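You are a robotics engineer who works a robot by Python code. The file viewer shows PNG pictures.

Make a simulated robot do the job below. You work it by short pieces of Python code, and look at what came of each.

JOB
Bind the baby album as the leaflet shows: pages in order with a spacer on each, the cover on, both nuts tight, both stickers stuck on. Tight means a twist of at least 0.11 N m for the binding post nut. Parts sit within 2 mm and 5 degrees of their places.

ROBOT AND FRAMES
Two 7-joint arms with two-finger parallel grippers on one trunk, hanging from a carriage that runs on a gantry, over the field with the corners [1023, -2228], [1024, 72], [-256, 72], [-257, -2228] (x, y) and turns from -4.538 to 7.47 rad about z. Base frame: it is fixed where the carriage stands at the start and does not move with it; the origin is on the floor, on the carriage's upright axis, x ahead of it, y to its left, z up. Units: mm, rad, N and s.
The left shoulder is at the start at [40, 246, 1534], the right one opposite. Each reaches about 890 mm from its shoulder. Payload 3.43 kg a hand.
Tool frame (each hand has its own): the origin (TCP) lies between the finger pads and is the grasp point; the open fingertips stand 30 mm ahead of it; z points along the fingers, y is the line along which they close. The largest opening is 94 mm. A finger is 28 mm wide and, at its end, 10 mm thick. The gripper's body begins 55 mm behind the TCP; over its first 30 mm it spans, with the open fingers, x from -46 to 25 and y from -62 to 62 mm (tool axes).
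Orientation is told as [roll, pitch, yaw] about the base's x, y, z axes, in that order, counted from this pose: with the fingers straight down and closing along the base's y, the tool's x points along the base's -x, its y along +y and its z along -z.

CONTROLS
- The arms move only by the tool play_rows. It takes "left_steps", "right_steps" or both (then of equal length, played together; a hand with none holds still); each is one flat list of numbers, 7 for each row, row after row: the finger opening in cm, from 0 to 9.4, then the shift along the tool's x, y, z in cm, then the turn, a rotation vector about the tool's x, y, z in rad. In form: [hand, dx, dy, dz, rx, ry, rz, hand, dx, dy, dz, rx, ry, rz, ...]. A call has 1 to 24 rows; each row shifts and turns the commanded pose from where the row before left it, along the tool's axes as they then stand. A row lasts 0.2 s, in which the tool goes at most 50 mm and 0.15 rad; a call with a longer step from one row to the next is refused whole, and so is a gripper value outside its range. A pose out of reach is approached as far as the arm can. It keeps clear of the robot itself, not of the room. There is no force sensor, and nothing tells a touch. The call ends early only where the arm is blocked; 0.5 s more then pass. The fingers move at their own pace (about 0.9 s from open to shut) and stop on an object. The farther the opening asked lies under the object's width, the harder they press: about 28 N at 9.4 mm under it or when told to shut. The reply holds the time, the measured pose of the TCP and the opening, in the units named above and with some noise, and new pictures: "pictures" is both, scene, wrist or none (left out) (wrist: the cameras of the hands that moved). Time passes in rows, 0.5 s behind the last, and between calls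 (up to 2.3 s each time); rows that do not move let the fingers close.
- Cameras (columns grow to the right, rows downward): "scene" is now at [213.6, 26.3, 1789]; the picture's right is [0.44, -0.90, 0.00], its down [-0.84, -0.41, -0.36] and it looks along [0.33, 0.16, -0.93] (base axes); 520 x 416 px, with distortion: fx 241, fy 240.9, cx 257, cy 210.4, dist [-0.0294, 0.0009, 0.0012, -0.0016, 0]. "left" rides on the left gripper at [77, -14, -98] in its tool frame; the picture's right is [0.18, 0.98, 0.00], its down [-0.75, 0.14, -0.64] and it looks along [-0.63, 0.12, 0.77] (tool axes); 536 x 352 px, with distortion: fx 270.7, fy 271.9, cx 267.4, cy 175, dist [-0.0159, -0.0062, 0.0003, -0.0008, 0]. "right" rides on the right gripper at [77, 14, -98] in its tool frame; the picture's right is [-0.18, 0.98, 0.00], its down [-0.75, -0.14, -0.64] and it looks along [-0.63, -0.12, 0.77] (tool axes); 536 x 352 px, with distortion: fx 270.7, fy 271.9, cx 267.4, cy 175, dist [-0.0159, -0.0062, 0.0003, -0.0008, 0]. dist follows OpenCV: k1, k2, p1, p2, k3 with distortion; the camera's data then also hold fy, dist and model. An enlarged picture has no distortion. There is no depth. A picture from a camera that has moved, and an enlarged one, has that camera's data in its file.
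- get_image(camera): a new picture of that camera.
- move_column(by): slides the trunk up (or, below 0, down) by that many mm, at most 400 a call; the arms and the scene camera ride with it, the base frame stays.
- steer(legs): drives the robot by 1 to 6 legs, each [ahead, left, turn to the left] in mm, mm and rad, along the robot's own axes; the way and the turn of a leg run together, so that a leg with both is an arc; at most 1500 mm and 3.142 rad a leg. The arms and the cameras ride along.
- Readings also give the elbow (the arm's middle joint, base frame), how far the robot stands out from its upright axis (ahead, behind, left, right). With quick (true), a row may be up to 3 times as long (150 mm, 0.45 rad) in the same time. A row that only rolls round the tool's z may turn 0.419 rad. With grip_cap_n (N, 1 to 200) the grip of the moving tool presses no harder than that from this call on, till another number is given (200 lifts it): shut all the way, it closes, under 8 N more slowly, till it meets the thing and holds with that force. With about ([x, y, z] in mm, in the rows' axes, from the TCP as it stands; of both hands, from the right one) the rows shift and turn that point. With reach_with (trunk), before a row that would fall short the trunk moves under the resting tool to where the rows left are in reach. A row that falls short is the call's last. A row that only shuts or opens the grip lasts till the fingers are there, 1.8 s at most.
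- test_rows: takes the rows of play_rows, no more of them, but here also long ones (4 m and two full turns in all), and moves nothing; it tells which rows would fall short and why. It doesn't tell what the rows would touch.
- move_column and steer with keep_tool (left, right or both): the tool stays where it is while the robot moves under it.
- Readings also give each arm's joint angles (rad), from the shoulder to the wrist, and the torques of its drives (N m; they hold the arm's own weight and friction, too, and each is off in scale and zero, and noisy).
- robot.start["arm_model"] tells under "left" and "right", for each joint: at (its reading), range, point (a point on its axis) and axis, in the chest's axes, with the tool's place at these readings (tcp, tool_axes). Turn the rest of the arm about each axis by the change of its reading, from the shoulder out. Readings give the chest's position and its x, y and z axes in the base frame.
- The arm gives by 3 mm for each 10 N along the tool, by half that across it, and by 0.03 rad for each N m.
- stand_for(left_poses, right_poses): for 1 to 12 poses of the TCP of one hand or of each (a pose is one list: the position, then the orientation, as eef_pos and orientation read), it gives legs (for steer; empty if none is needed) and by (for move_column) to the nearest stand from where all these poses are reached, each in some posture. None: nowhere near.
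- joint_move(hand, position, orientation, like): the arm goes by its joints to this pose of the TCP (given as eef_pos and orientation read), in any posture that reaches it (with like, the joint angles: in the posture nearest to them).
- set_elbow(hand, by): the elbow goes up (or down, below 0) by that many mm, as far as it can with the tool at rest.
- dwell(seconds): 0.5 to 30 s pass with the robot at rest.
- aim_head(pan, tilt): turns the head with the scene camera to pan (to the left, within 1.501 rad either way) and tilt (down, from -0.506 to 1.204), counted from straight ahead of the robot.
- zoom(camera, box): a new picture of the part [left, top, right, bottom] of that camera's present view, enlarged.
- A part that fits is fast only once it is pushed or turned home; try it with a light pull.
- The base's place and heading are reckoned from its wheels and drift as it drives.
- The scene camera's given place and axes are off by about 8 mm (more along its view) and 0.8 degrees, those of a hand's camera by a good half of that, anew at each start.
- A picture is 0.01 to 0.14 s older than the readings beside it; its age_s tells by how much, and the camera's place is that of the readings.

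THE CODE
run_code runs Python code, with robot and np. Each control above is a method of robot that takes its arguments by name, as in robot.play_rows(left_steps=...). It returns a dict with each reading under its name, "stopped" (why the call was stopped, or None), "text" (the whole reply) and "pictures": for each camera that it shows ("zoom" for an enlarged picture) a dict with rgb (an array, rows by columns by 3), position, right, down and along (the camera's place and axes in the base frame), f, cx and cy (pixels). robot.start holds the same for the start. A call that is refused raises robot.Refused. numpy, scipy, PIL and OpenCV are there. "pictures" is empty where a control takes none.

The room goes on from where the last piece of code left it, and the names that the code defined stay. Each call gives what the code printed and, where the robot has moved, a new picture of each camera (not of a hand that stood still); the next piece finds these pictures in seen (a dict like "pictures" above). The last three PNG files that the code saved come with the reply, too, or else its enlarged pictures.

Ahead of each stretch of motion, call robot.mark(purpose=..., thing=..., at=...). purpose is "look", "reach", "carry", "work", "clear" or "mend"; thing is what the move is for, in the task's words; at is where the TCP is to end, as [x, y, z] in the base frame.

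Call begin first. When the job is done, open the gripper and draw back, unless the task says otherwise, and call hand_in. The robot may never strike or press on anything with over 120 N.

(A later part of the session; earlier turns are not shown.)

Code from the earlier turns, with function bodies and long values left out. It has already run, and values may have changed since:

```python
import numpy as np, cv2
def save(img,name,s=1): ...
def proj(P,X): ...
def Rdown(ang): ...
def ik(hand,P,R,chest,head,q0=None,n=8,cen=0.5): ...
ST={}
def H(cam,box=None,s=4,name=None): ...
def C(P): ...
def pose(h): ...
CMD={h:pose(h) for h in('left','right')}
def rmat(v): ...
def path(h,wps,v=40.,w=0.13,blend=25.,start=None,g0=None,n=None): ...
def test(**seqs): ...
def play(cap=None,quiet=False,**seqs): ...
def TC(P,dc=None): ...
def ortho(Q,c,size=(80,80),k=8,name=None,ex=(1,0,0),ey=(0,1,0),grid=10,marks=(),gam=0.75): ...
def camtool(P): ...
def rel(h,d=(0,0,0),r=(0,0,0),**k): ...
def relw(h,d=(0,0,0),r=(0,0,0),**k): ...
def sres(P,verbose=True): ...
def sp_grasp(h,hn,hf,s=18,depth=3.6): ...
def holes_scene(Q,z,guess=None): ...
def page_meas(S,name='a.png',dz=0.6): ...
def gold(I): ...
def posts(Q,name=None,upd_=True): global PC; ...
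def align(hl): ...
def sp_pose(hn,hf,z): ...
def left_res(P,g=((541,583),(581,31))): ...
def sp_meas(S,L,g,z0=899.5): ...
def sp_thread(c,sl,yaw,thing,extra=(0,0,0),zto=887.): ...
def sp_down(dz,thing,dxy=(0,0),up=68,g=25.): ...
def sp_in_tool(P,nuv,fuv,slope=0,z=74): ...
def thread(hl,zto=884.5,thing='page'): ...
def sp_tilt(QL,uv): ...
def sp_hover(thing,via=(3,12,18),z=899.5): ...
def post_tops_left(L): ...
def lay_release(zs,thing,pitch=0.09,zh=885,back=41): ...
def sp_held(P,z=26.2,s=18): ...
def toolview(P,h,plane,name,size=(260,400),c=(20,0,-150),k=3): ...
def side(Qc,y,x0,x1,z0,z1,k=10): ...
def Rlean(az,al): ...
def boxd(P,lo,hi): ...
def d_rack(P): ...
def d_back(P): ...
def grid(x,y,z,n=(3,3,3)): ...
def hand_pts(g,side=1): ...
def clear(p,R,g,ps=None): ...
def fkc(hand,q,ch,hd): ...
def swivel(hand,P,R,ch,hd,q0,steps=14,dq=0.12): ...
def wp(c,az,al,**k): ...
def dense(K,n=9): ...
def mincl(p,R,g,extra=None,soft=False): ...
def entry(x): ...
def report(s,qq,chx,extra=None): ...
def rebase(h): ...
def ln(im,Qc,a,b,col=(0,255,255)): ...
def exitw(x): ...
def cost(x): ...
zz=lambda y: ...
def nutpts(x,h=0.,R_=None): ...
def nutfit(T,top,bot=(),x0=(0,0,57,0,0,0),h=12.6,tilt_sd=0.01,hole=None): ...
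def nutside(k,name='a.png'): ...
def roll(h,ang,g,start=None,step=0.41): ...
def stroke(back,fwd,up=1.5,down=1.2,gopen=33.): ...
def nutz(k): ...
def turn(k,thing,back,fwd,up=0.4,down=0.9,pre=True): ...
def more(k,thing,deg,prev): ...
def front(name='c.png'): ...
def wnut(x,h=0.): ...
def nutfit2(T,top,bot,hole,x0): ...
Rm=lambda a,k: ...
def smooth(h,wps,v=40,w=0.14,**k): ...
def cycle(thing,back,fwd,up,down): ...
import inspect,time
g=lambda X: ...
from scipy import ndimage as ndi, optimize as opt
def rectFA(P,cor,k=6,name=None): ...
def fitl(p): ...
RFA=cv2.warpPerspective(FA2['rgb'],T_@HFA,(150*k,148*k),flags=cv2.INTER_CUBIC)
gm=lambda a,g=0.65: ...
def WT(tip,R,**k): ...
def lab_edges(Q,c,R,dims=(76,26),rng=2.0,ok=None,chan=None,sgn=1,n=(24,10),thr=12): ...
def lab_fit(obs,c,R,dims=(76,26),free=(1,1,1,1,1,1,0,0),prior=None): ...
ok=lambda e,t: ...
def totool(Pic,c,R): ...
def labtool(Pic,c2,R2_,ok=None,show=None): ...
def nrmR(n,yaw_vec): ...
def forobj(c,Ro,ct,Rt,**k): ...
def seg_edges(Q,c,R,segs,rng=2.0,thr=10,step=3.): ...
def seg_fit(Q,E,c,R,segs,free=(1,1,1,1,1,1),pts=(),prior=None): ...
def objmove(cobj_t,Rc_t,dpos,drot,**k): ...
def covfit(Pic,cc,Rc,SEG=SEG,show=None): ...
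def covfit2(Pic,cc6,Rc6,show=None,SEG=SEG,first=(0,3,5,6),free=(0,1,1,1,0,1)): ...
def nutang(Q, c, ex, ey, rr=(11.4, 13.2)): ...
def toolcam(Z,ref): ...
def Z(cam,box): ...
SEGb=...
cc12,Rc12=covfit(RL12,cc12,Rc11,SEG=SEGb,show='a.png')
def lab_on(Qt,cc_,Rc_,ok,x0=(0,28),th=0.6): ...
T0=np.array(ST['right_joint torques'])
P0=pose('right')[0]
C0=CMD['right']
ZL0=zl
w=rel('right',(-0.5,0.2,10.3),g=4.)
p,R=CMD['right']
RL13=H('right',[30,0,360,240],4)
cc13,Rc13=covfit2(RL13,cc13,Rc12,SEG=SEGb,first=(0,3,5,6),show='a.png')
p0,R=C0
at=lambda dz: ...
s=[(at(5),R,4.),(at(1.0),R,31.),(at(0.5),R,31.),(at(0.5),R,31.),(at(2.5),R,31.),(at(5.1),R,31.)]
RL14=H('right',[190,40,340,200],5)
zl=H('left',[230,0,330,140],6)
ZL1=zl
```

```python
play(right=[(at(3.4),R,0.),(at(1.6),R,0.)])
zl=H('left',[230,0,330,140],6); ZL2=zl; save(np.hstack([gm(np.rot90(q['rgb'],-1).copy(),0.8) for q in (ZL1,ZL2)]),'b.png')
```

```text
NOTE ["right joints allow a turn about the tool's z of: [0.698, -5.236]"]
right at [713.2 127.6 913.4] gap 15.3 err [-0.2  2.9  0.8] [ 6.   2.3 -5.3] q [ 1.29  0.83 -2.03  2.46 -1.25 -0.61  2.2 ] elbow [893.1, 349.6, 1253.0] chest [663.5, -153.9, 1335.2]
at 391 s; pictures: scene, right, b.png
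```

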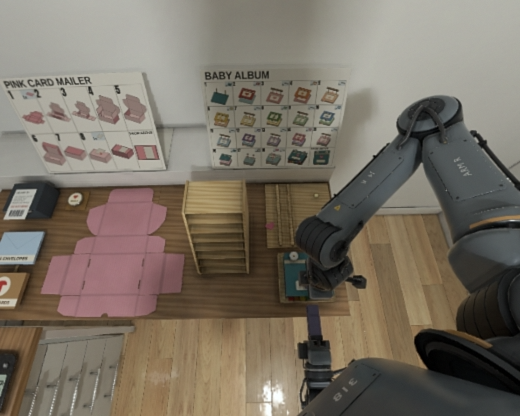

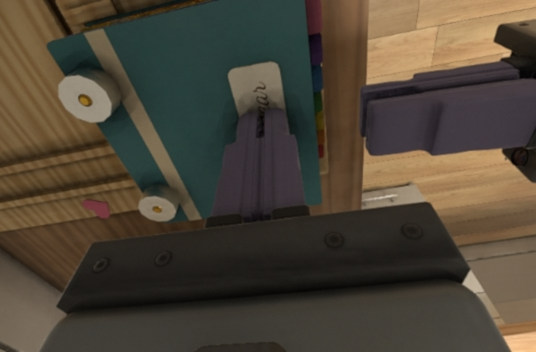

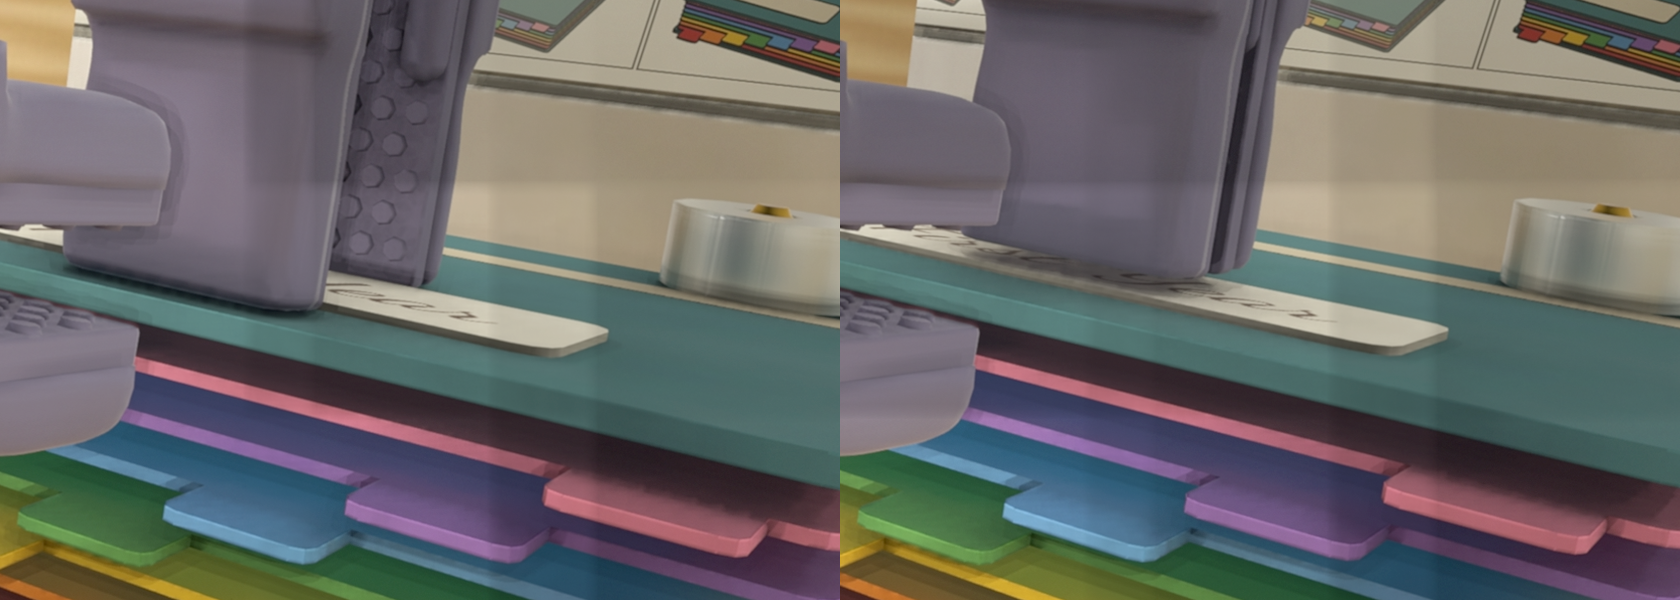

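```python
RHt=rmat([0,-0.012,0])@Rdown(np.radians(102))
tgt=WT((609.9,341.5,817.5),RHt,g=37)
p,R=CMD['right']
s=smooth('right',[relw('right',(0,3,18),g=10,b=10),dict(p=np.array([690,235,940.]),R=Rdown(np.radians(55)),g=30,b=40),dict(p=np.array([622,330,900.]),R=Rdown(np.radians(97)),g=37,b=30),tgt],v=32,w=0.14)
for q in s: print((q[0]+31.3*q[1][:,2]).round(0),round(mincl(*q)),round(q[2]))
test(right=s)
print(clear(s[-1][0]+[0,0,-13],s[-1][1],37))
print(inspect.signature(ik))
```

```text
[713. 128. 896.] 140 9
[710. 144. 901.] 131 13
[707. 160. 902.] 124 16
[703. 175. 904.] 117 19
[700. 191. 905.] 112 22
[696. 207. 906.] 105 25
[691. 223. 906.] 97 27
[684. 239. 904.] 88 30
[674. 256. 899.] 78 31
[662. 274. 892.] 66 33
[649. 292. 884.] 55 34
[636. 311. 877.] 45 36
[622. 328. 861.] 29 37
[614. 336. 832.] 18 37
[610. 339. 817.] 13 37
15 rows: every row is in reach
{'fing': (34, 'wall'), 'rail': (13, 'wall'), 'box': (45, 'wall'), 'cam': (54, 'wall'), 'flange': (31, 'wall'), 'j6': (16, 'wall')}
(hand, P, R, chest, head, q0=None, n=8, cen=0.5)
at 391 s; pictures: scene
```

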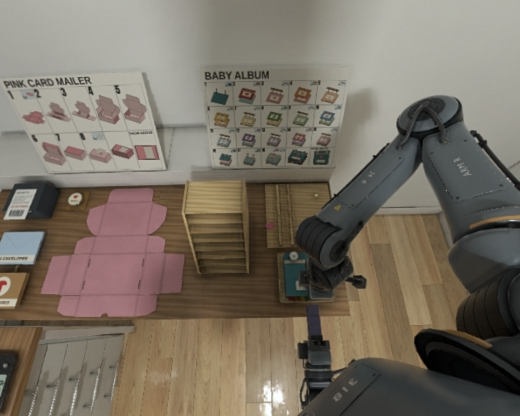

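```python
RHt=rmat([0,-0.008,0])@Rdown(np.radians(102))
tgt=WT((609.9,341.5,817.5),RHt,g=37)
s=smooth('right',[relw('right',(0,3,18),g=10,b=10),dict(p=np.array([690,235,940.]),R=Rdown(np.radians(55)),g=30,b=40),dict(p=np.array([622,330,900.]),R=Rdown(np.radians(97)),g=37,b=30),tgt],v=32,w=0.14)
robot.mark(purpose='reach',thing='heart sticker',at=[610,341.5,836])
play(right=s,cap=200)
RH1=H('right',[170,40,370,220],6); save(gm(RH1['rgb'],0.8),'a.png',0.8)
Q=C(RH1); ortho(Q,(615,340,806.2),(80,70),12,'b.png')
SA4=H('scene',[240,180,355,320],8); QA4=sres(SA4)
ortho(QA4,(714,165,878),(170,160),6,'c.png')
```

```text
NOTE ["right joints allow a turn about the tool's z of: [3.316, -2.967]"]
right at [609.8 342.6 848.7] gap 37.1 err [0.2 3.3 0.9] [ 6.   7.1 -2.6] q [ 1.39  0.71 -2.05  1.68 -1.   -0.2  -0.21] elbow [843.7, 359.2, 1275.1] chest [663.5, -152.9, 1338.6]
5 refs resect [-0.    0.33  0.11] [0.5 0.1 0.3] res [0.3 0.4 0.8 0.3 0.7]
at 395 s; pictures: scene, right, a.png, b.png, c.png
```

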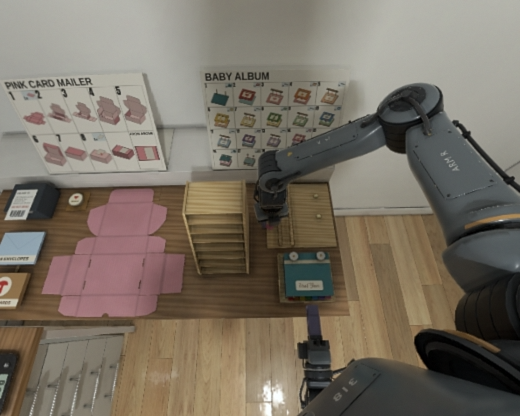

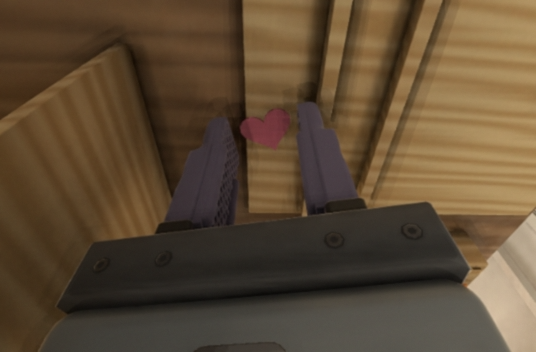

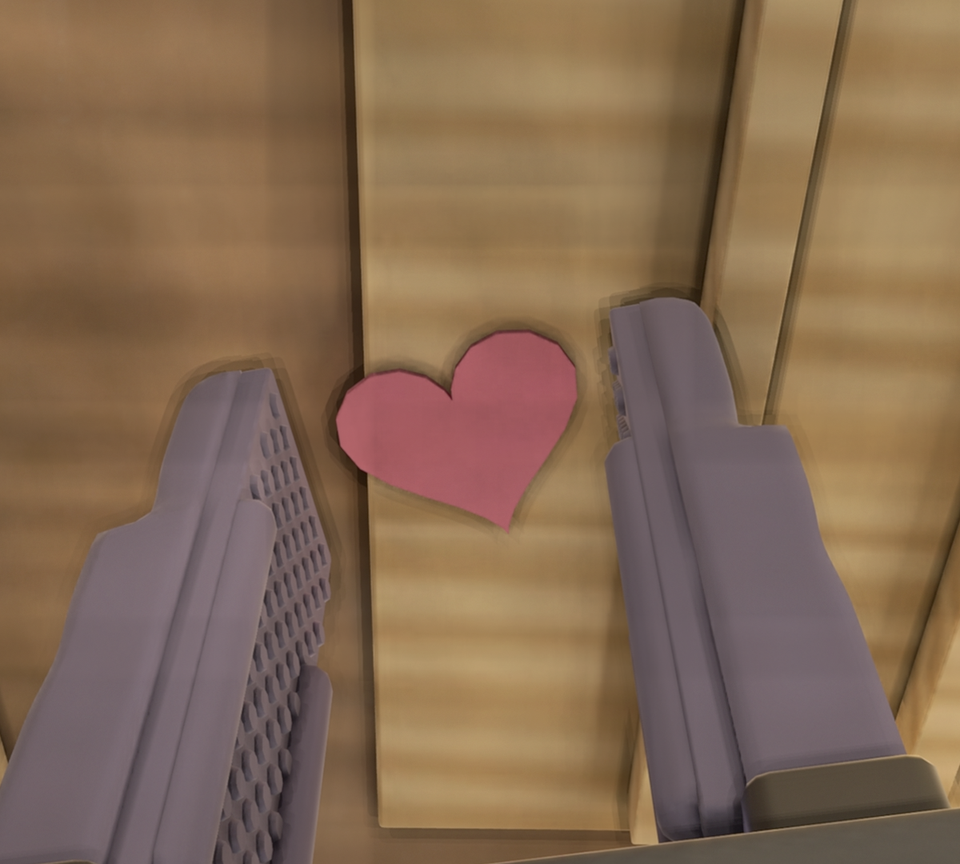

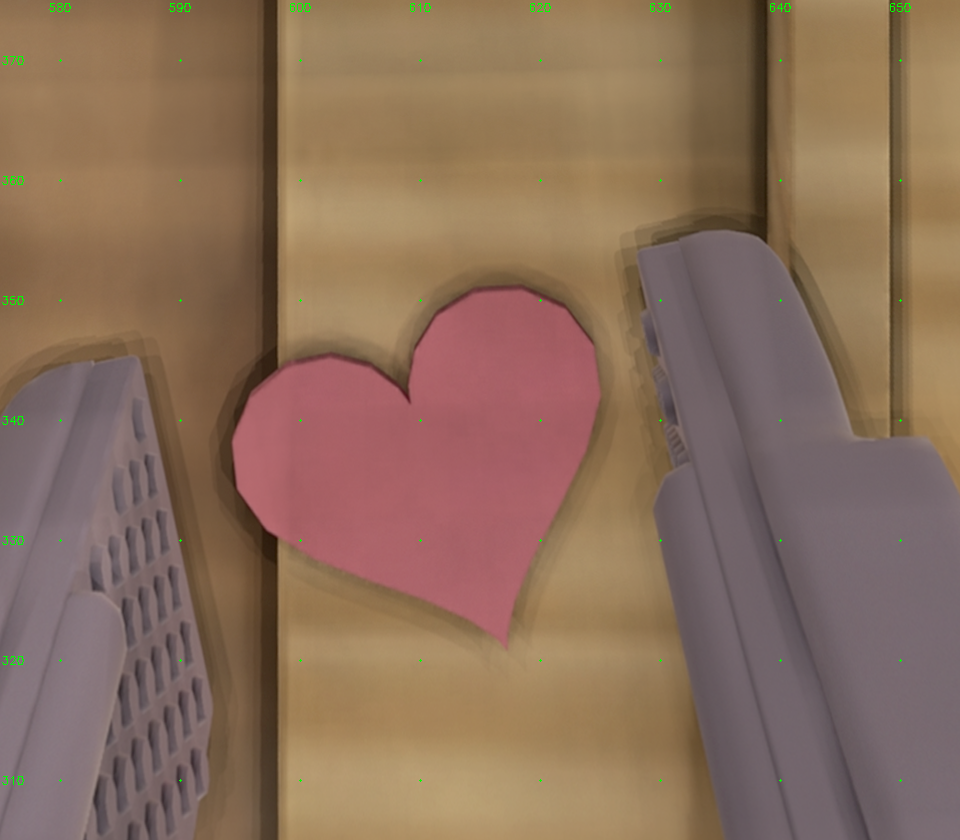

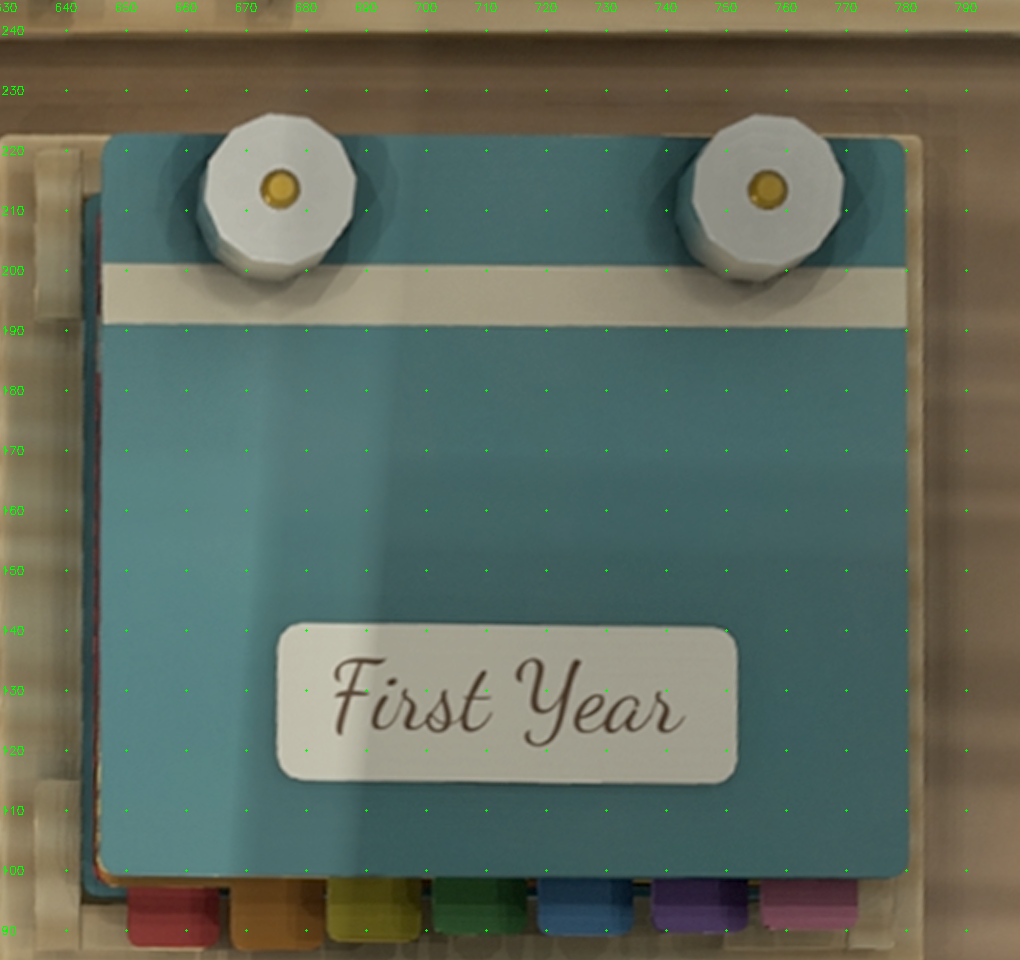

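```python
def heartpoly(N):
    t=2*np.pi*np.arange(N+1)/N; return np.c_[16*np.sin(t)**3,13*np.cos(t)-5*np.cos(2*t)-2*np.cos(3*t)-np.cos(4*t),0*t]
def heart_edges(Q,c,R,P,rng,ok=None):
    im=Q['rgb'].astype(np.float32); f=(im[...,0]-im[...,1])/(im.sum(2)+20); f=f*im[...,0]**0.5; out=[]
    for i in range(len(P)-1):
        a,b=P[i],P[i+1]; L_=np.linalg.norm(b-a)
        if L_<1.5: continue
        d=(b-a)/L_; nn=np.array([-d[1],d[0],0]); ss=np.arange(-rng,rng+.001,0.04)
        for t in (.3,.5,.7):
            X=a+t*(b-a)
            if (abs(X[0])<2.2) or (ok is not None and not ok(X)): continue
            uv=proj(Q,c+(X+ss[:,None]*nn)@R.T); v=ndi.map_coordinates(f,[uv[:,1],uv[:,0]],order=1)
            g=-ndi.gaussian_filter1d(v,2.5,order=1,mode='nearest'); j=np.argmax(g)
            if j<3 or j>len(g)-4 or v[max(j-8,0)]-v[min(j+8,len(v)-1)]<0.5: continue
            out.append((i,t,*uv[j]))
    return np.array(out)
def heart_fit(Q,c,R,N=36,free=(1,1,1,0,0,1),ok=None,rng=(2.5,1.5,.7,.7),show=None):
    P=heartpoly(N); segs=[(P[i],P[i+1]) for i in range(N)]; free=np.array(free,bool)
    for r_ in rng:
        E=heart_edges(Q,c,R,P,r_,ok); I=E[:,0].astype(int)
        def un(z):
            x=np.zeros(6); x[free]=z; return c+R@x[:3],R@rmat(x[3:])
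        def res(z):
            c1,R1=un(z); U=proj(Q,c1+P@R1.T); d=U[I+1]-U[I]; d/=np.linalg.norm(d,axis=1)[:,None]; e=E[:,2:]-U[I]; return e[:,0]*d[:,1]-e[:,1]*d[:,0]
        o=opt.least_squares(res,np.zeros(free.sum()),loss='cauchy',f_scale=0.7,x_scale=np.array([1,1,1,.01,.01,.01])[free]); c,R=un(o.x)
    if show:
        im=gm(Q['rgb'],0.8).copy(); cv2.polylines(im,[(proj(Q,c+P@R.T)*16).astype(np.int32)],True,(0,255,0),1,cv2.LINE_AA,4); save(im,show)
    return c,R,len(E),round(float(np.sqrt(np.mean(o.fun**2))),2)
h0=np.array([611.0,337.0,806.2]); Rh0=rmat([0,0,np.radians(22)])
for N in (30,32,36,40,48):
    c,R_,n,rms=heart_fit(Q,h0,Rh0,N); print(N,c.round(2),np.degrees(np.arctan2(R_[1,0],R_[0,0])).round(2),n,rms)
```

```text
30 [610.95 338.24 808.83] 21.41 58 0.98
32 [610.99 337.67 807.98] 21.86 60 1.06
36 [611.   337.78 808.13] 21.56 72 1.04
40 [610.99 337.62 807.9 ] 21.53 80 1.03
48 [611.03 337.24 807.34] 21.72 96 1.04
at 395 s; pictures: none, as the robot has not moved
```

```python
def toolpose(Pic):
    Qw=C(Pic); Qt=TC(Pic)
    Aw=np.stack([Qw['right'],Qw['down'],Qw['along']],1); At=np.stack([Qt['right'],Qt['down'],Qt['along']],1)
    R=Aw@At.T; return Qw['position']-R@Qt['position'],R
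pt,Rt=toolpose(RH1); print(pt.round(2),Rt.round(3),(pt+30.7*Rt[:,2]).round(2))
zb=805.5
d=(zb-pt[2])/Rt[2,2]
fp=lambda g,off=(0,0):[np.array([pt+Rt@[a+off[0],sy*b+off[1],d] for a,b in((14,g/2),(-14,g/2),(-14,g/2+10),(14,g/2+10))]) for sy in(1,-1)]
im=ortho(Q,(615,340,806.3),(80,70),12)
for F in fp(37.1):
    print(F[:,:2].round(1).tolist()); cv2.polylines(im,[np.c_[(F[:,0]-575)*12,(375-F[:,1])*12].astype(np.int32)],True,(0,255,255),1)
save(im,'b.png'); print('descent',d-30.7)
```

```text
[610.04 342.94 849.33] [[-0.207  0.978  0.006]
 [ 0.978  0.207  0.004]
 [ 0.002  0.007 -1.   ]] [610.23 343.06 818.63]
[[625.6, 360.6], [631.4, 333.2], [641.1, 335.3], [635.4, 362.7]]
[[589.3, 353.0], [595.1, 325.6], [585.3, 323.5], [579.5, 350.9]]
descent 13.12660485315217
at 395 s; pictures: b.png
```

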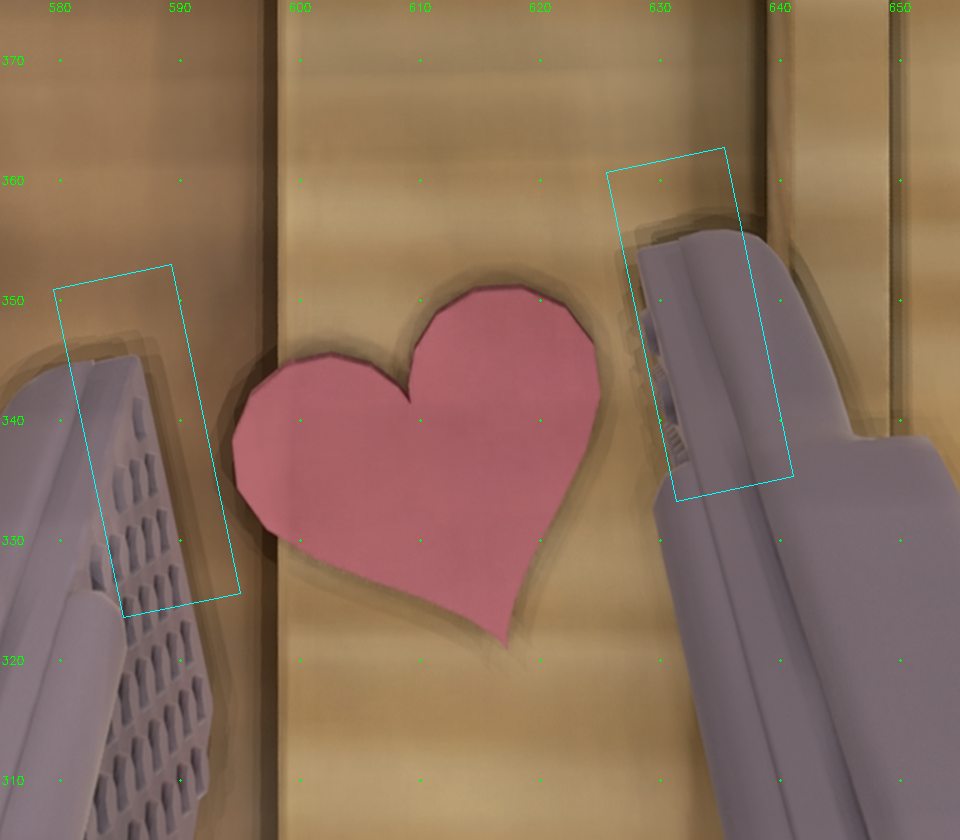

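```python
tipn=pt+d*Rt[:,2]
dw=np.array([608.15-tipn[0],340.8-tipn[1],-4.5]); print(dw)
w=relw('right',dw,(0,0,np.radians(-5)),g=37)
play(right=path('right',[w],v=4,w=0.06))
RH2=H('right',[170,40,370,220],6); Q=C(RH2); pt,Rt=toolpose(RH2); d=(zb-pt[2])/Rt[2,2]
im=ortho(Q,(615,340,806.3),(80,70),12)
for F in fp(37.1):
    print(F[:,:2].round(1).tolist()); cv2.polylines(im,[np.c_[(F[:,0]-575)*12,(375-F[:,1])*12].astype(np.int32)],True,(0,255,255),1)
save(im,'b.png'); print('descent',d-30.7, Rt[:,2].round(3))
c,R_,n,rms=heart_fit(Q,h0,Rh0,36); print(c.round(2),np.degrees(np.arctan2(R_[1,0],R_[0,0])).round(2),n,rms)
```

```text
[-2.167 -2.306 -4.5  ]
NOTE ["right joints allow a turn about the tool's z of: [3.316, -2.967]"]
right at [607.3 340.4 844.6] gap 37.1 err [-0.2  3.4  1.3] [ 9.   3.8 -1.4] q [ 1.37  0.7  -2.03  1.66 -1.   -0.21 -0.13] elbow [842.2, 355.0, 1269.5] chest [663.5, -152.9, 1338.6]
[[625.8, 357.4], [629.2, 329.6], [639.1, 330.8], [635.7, 358.6]]
[[588.9, 352.8], [592.4, 325.0], [582.5, 323.8], [579.0, 351.6]]
descent 9.210139020155804 [ 0.008  0.002 -1.   ]
[612.2  338.35 807.85] 21.57 72 1.02
at 396 s; pictures: scene, right, b.png
```

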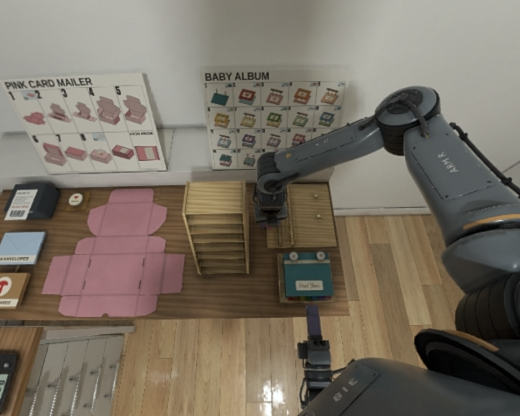

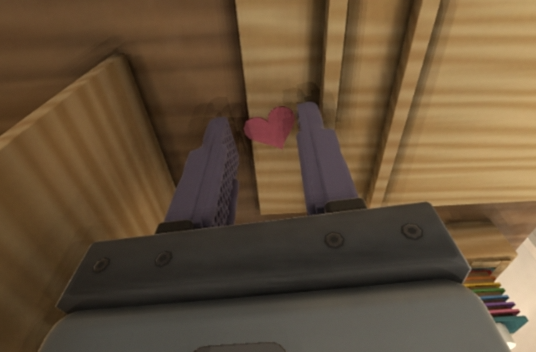

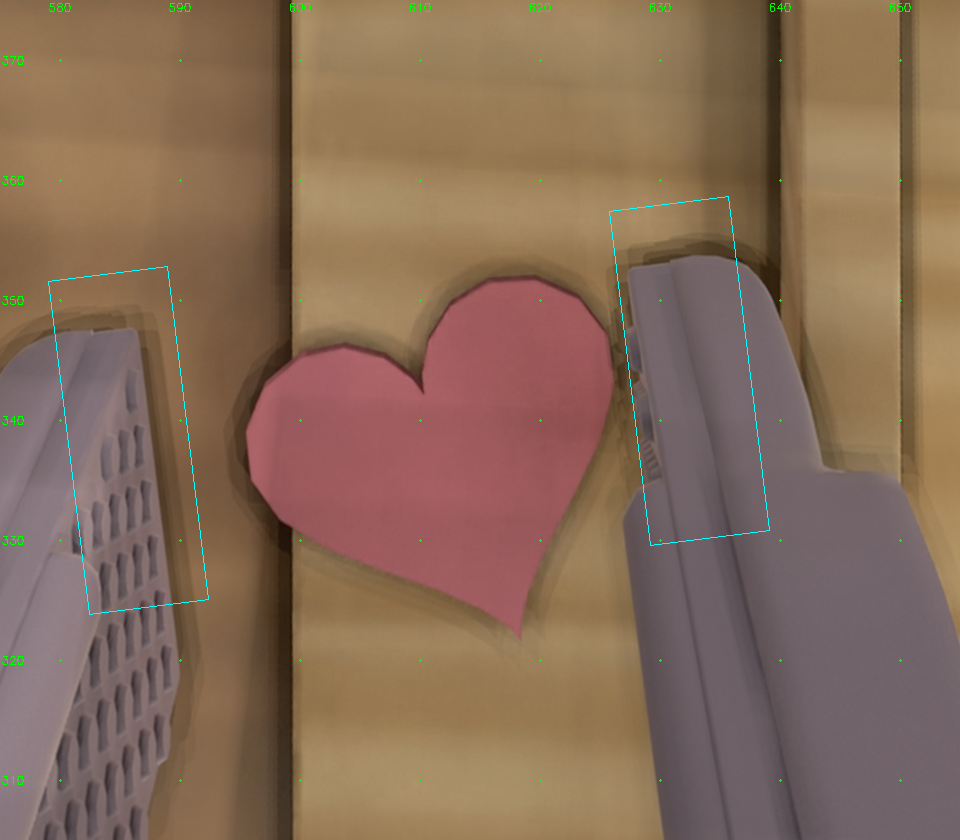

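```python
ch2,Rh2=totool(RH2,c,R_); print(ch2.round(2))
w=rel('right',(0,0,9.0),g=37)
play(right=path('right',[w],v=4.5))
RH3=H('right',[190,60,350,190],6); Qt=TC(RH3)
ch3,Rh3,n,rms=heart_fit(Qt,ch2-[0,0,8.5],Rh2,36,show='a.png'); print(ch3.round(2),n,rms)
```

```text
[-3.19  2.77 37.58]
NOTE ["right joints allow a turn about the tool's z of: [3.316, -2.967]"]
right at [607.3 339.4 836.8] gap 37.1 err [-0.3  2.5  2.5] [10.   4.  -1.4] q [ 1.35  0.69 -2.04  1.64 -0.99 -0.21 -0.14] elbow [842.1, 352.5, 1260.5] chest [663.5, -152.9, 1338.6]
[-2.66  3.03 28.74] 72 1.17
at 397 s; pictures: scene, right, a.png
```

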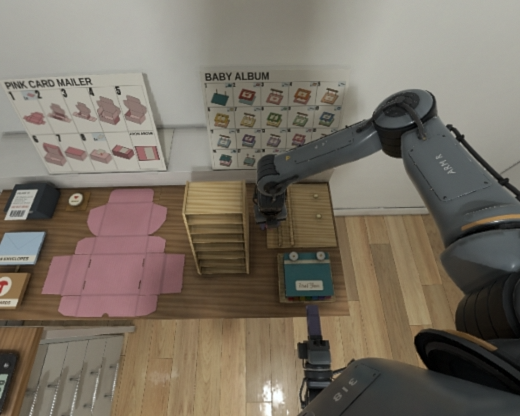

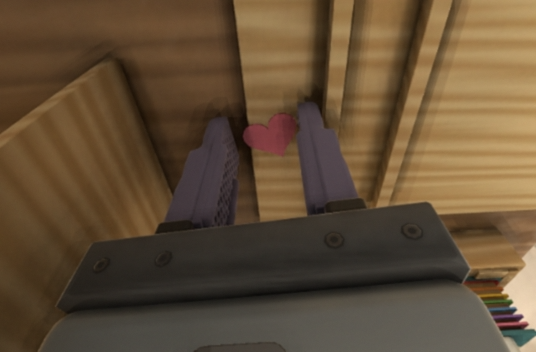

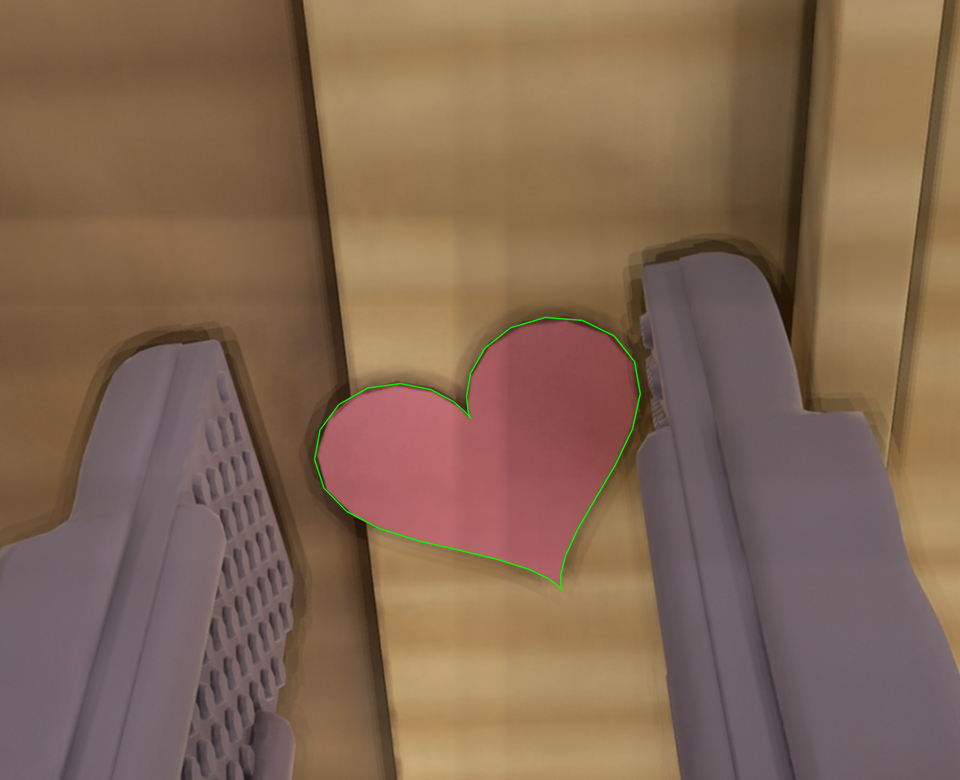

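```python
p,R=CMD['right']
play(right=[(p,R,0.)],cap=4)
RH4=H('right',[190,60,350,190],6); Qt=TC(RH4)
ch4,Rh4,n,rms=heart_fit(Qt,ch3-[0,2.3,0],Rh3,36,ok=lambda X:abs(X[0])<13,show='a.png'); print(ch4.round(2),np.degrees(np.arctan2(Rh4[1,1],Rh4[0,1])).round(2),n,rms)
```

```text
NOTE ["right joints allow a turn about the tool's z of: [3.316, -2.967]"]
right at [607.2 339.4 836.8] gap 0.2 err [-0.4  2.5  2.5] [ 9.7  5.9 -1.4] q [ 1.35  0.69 -2.04  1.64 -0.99 -0.21 -0.14] elbow [842.1, 352.5, 1260.5] chest [663.5, -152.9, 1338.6]
[-2.24  3.08 28.04] -13.47 7 0.86
at 400 s; pictures: scene, right, a.png
```

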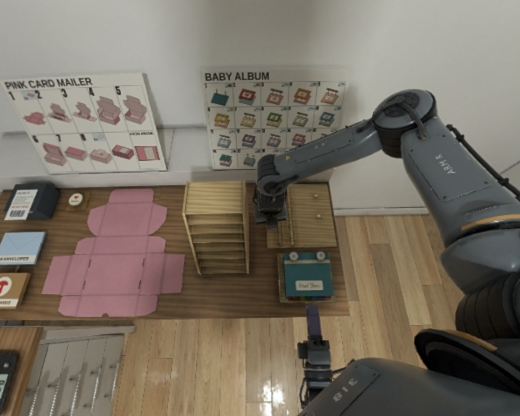

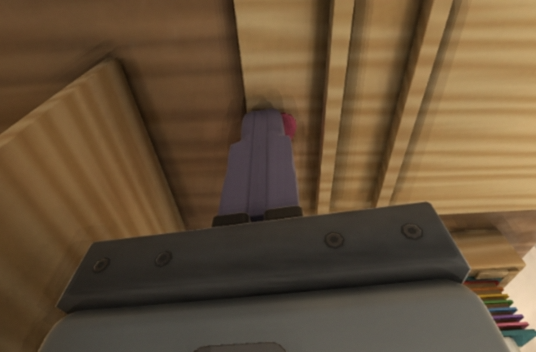

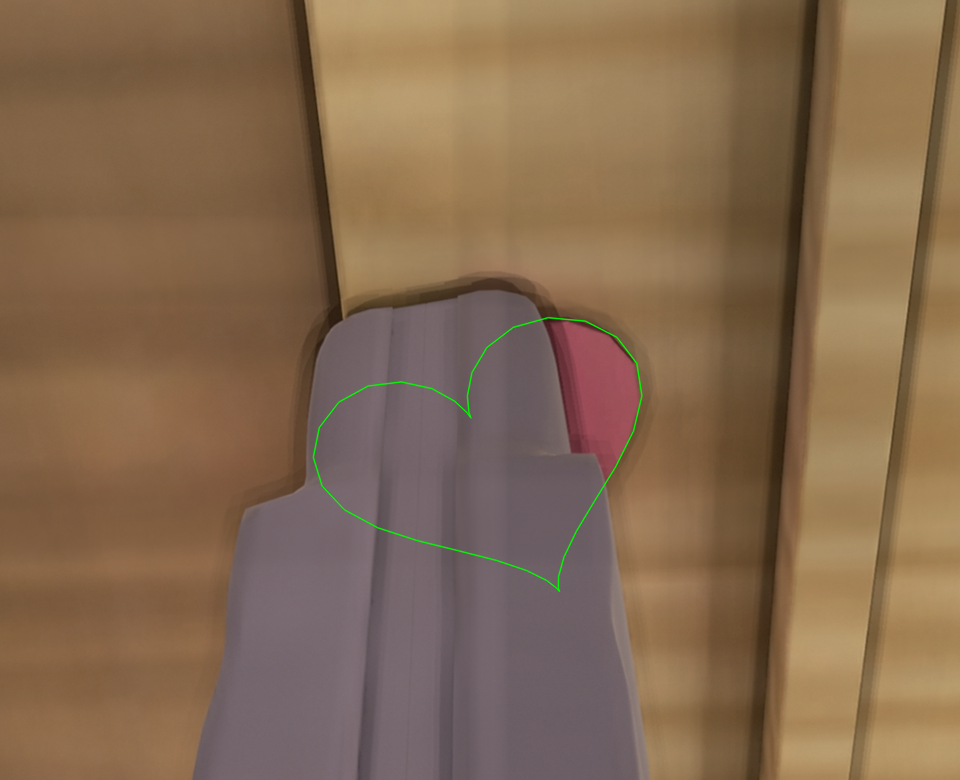

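```python
robot.mark(purpose='mend',thing='heart sticker',at=[607.3,339.4,835])
p,R=CMD['right']; w=rel('right',(0,0,2.2),g=37)
play(right=[(p,R,37.),(w['p'],R,37.),(w['p'],R,37.)])
RH5=H('right',[190,60,350,190],6); Qt=TC(RH5)
ch5,Rh5,n,rms=heart_fit(Qt,ch3-[0,0,1.3],Rh3,36,show='a.png'); print(ch5.round(2),n,rms, ST['right_joint torques'])
```

```text
NOTE ["right joints allow a turn about the tool's z of: [3.316, -2.967]"]
right at [607.3 340.1 835.2] gap 36.9 err [-0.3  3.2  3.1] [ 9.   3.8 -1.4] q [ 1.35  0.68 -2.04  1.64 -0.98 -0.21 -0.14] elbow [840.1, 352.7, 1263.9] chest [663.5, -152.8, 1338.6]
[-2.98  4.1  27.43] 72 1.13 [13.81, -0.22, 4.89, 0.26, 0.03, 0.02, 0.18]
at 401 s; pictures: scene, right, a.png
```

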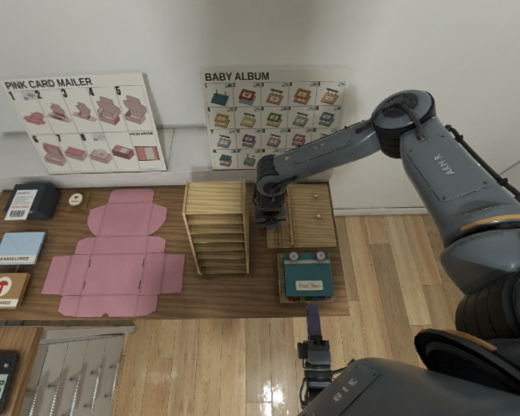

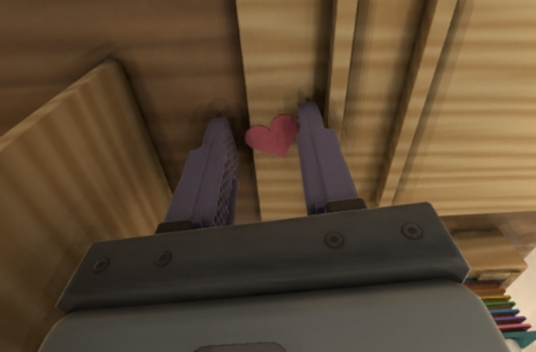

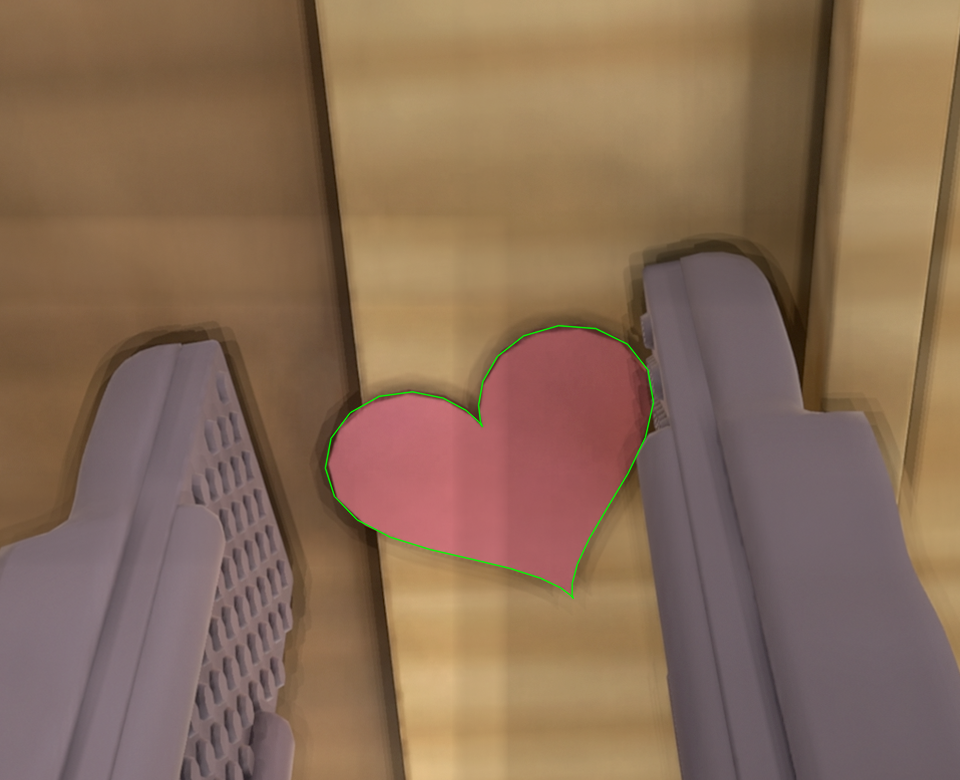

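```python
ZZ=H('right',[280,98,325,143],16); Qt=TC(ZZ); im=gm(ZZ['rgb'],0.7).copy()
for yy,col in((18.45,(0,255,0)),):
    a=proj(Qt,np.array([[14,yy,30.7],[-14,yy,30.7]])); im2=im.copy(); cv2.polylines(im2,[(a*16).astype(np.int32)],False,col,1,cv2.LINE_AA,4)
save(np.hstack([im,im2]),'a.png')
P=heartpoly(32); X=ch5+P@Rh5.T; o=Qt['position']; X2=o+(X-o)*((29.9-o[2])/(X[:,2]-o[2]))[:,None]; print(X2[:,1].max(),X2[:,1].min(), (29.9-o[2])/(27.43-o[2]))
```

```text
18.705597246553932 -12.964477469709362 1.0189361667931705
at 401 s; pictures: a.png
```

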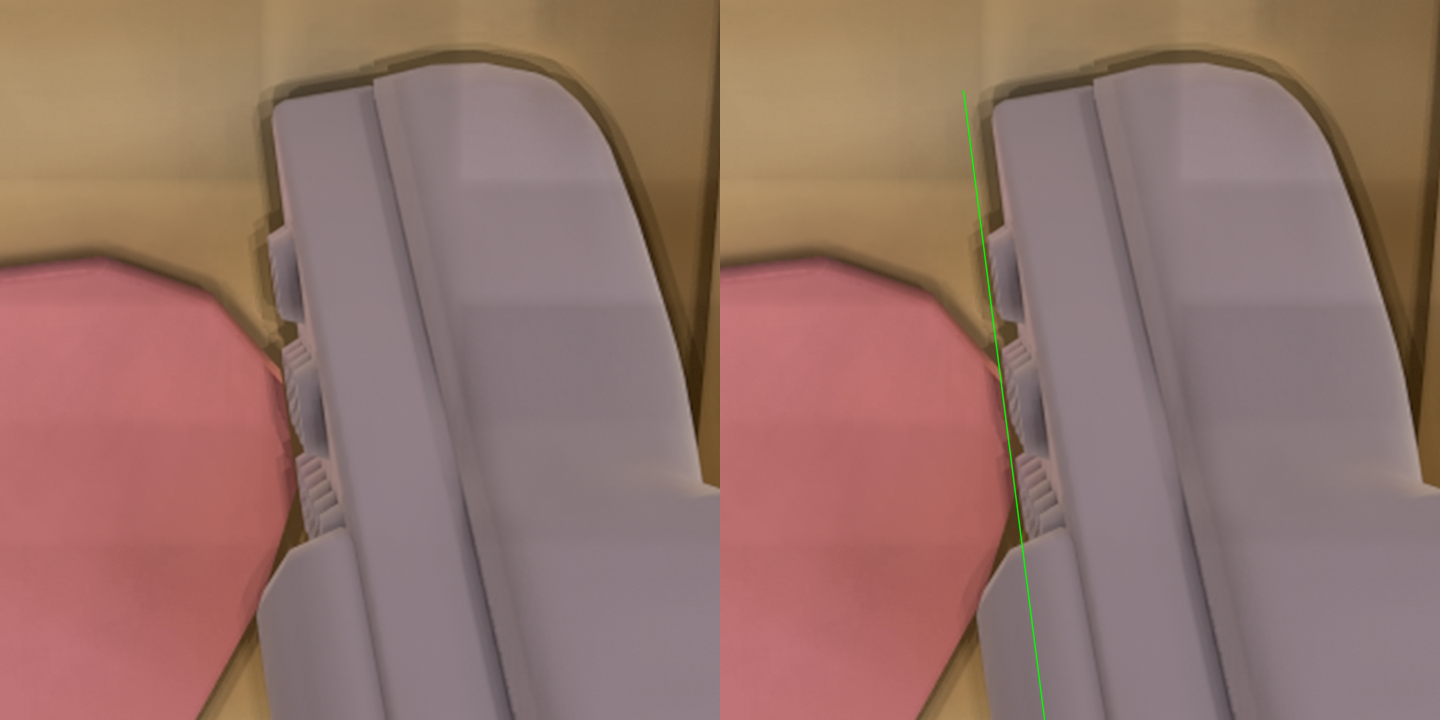

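```python
p,R=CMD['right']
play(right=[(p,R,0.)],cap=4)
RH6=H('right',[190,60,350,190],6); Qt=TC(RH6)
try:
    ch6,Rh6,n,rms=heart_fit(Qt,ch5-[0,3.0,0],Rh5,36,ok=lambda X:abs(X[0])<13,show='a.png'); print(ch6.round(2),np.degrees(np.arctan2(Rh6[1,1],Rh6[0,1])).round(2),n,rms)
except Exception as e: print(e); save(gm(RH6['rgb'],.8),'a.png')
```

```text
NOTE ["right joints allow a turn about the tool's z of: [3.316, -2.967]"]
right at [607.2 340.2 835.2] gap 30.4 err [-0.4  3.3  3.1] [ 9.1  2.8 -1.4] q [ 1.35  0.68 -2.03  1.64 -0.99 -0.21 -0.14] elbow [840.1, 352.7, 1263.9] chest [663.5, -152.8, 1338.6]
[-3.7   1.39 26.96] -17.6 45 1.01
at 404 s; pictures: scene, right, a.png
```

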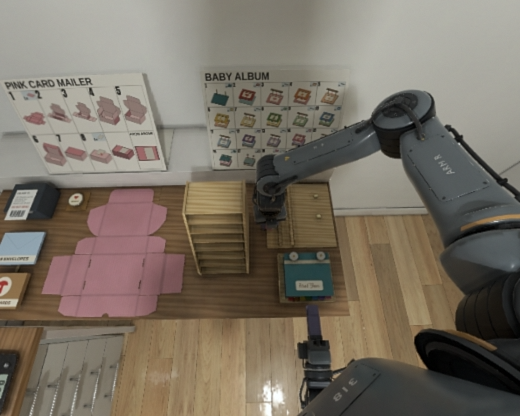

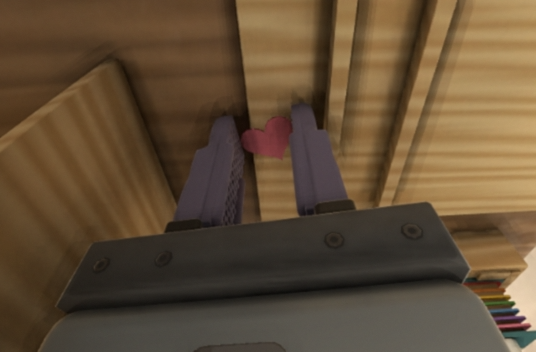

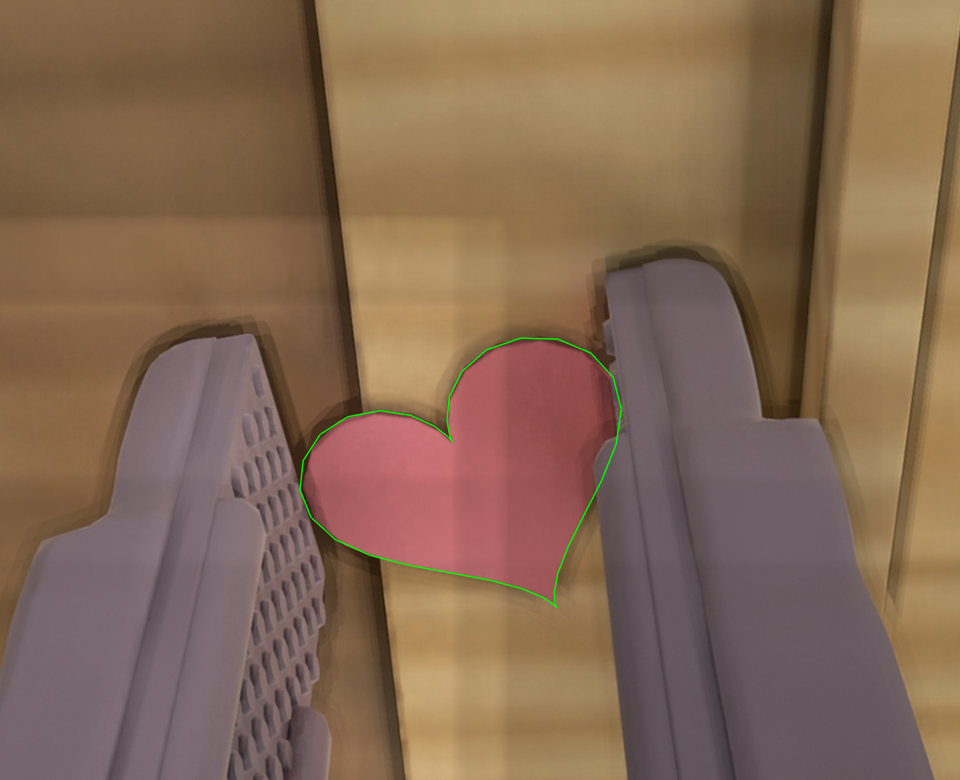

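```python
robot.mark(purpose='carry',thing='heart sticker',at=[713,170,912])
p,R=CMD['right']
play(right=[(p+[0,0,z],R,0.) for z in(3,7)])
RH7=H('right',[190,60,350,190],6); Qt=TC(RH7)
ch7,Rh7,n,rms=heart_fit(Qt,ch6,Rh6,36,ok=lambda X:abs(X[0])<13,show='a.png'); print(ch7.round(2),np.degrees(np.arctan2(Rh7[1,1],Rh7[0,1])).round(2),n,rms)
# heart and label in the leaflet's top view
f=RFA.astype(float); m=((f[...,0]-f[...,1])/(f.sum(2)+20)>0.03); m[:300]=0; m[520:]=0
ys,xs=np.nonzero(m); print('leaflet heart centroid',(xs.mean()/6-75).round(2),(132-ys.mean()/6).round(2),'area',m.sum()/36,'x',xs.min()/6-75,xs.max()/6-75,'y',132-ys.max()/6,132-ys.min()/6)
P=heartpoly(400)[:-1]; x,y=P[:,0],P[:,1]; cr=x*np.roll(y,-1)-np.roll(x,-1)*y; print('model area',abs(cr.sum()/2),'centroid y',((y+np.roll(y,-1))*cr).sum()/(3*cr.sum()))
g_=f.mean(2); m=g_>(g_[620,450]+g_[500,300])/2; m[:525]=0; m[730:]=0; m[:,:150]=0; m[:,750:]=0; ys,xs=np.nonzero(m); print('label',(xs.mean()/6-75).round(2),(132-ys.mean()/6).round(2),(xs.max()-xs.min())/6,(ys.max()-ys.min())/6)
m=g_>(g_[205,450]+g_[260,450])/2; m[:150]=0; m[260:]=0; m[:,:320]=0; m[:,580:]=0; ys,xs=np.nonzero(m); print('stripe',(132-ys.mean()/6).round(2))
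for sx in(-40,40):
    u=(sx+75)*6; w_=f[80:155,u-40:u+40]; m=(w_[...,0]-w_[...,2])>0.6*(w_[...,0]-w_[...,2]).max(); ys,xs=np.nonzero(m); print('post',((xs.mean()+u-40)/6-75).round(2),(132-(ys.mean()+80)/6).round(2))
```

```text
NOTE ["right joints allow a turn about the tool's z of: [3.316, -2.967]"]
right at [606.4 340.9 842.5] gap 30.4 err [-1.2  4.   3.4] [ 9.   3.8 -1.4] q [ 1.36  0.69 -2.03  1.66 -1.   -0.21 -0.13] elbow [840.3, 353.2, 1269.2] chest [663.5, -152.8, 1338.6]
[-3.08  1.45 26.06] -17.83 45 1.32
leaflet heart centroid 0.01 68.33 area 586.4444444444445 x -16.166666666666664 16.0 y 52.0 79.66666666666666
model area 565.4386212642332 centroid y 0.8326845471473767
label 0.15 27.96 75.33333333333333 25.0
stripe 97.4
post -40.31 112.44
post 40.29 112.47
at 404 s; pictures: scene, right, a.png
```

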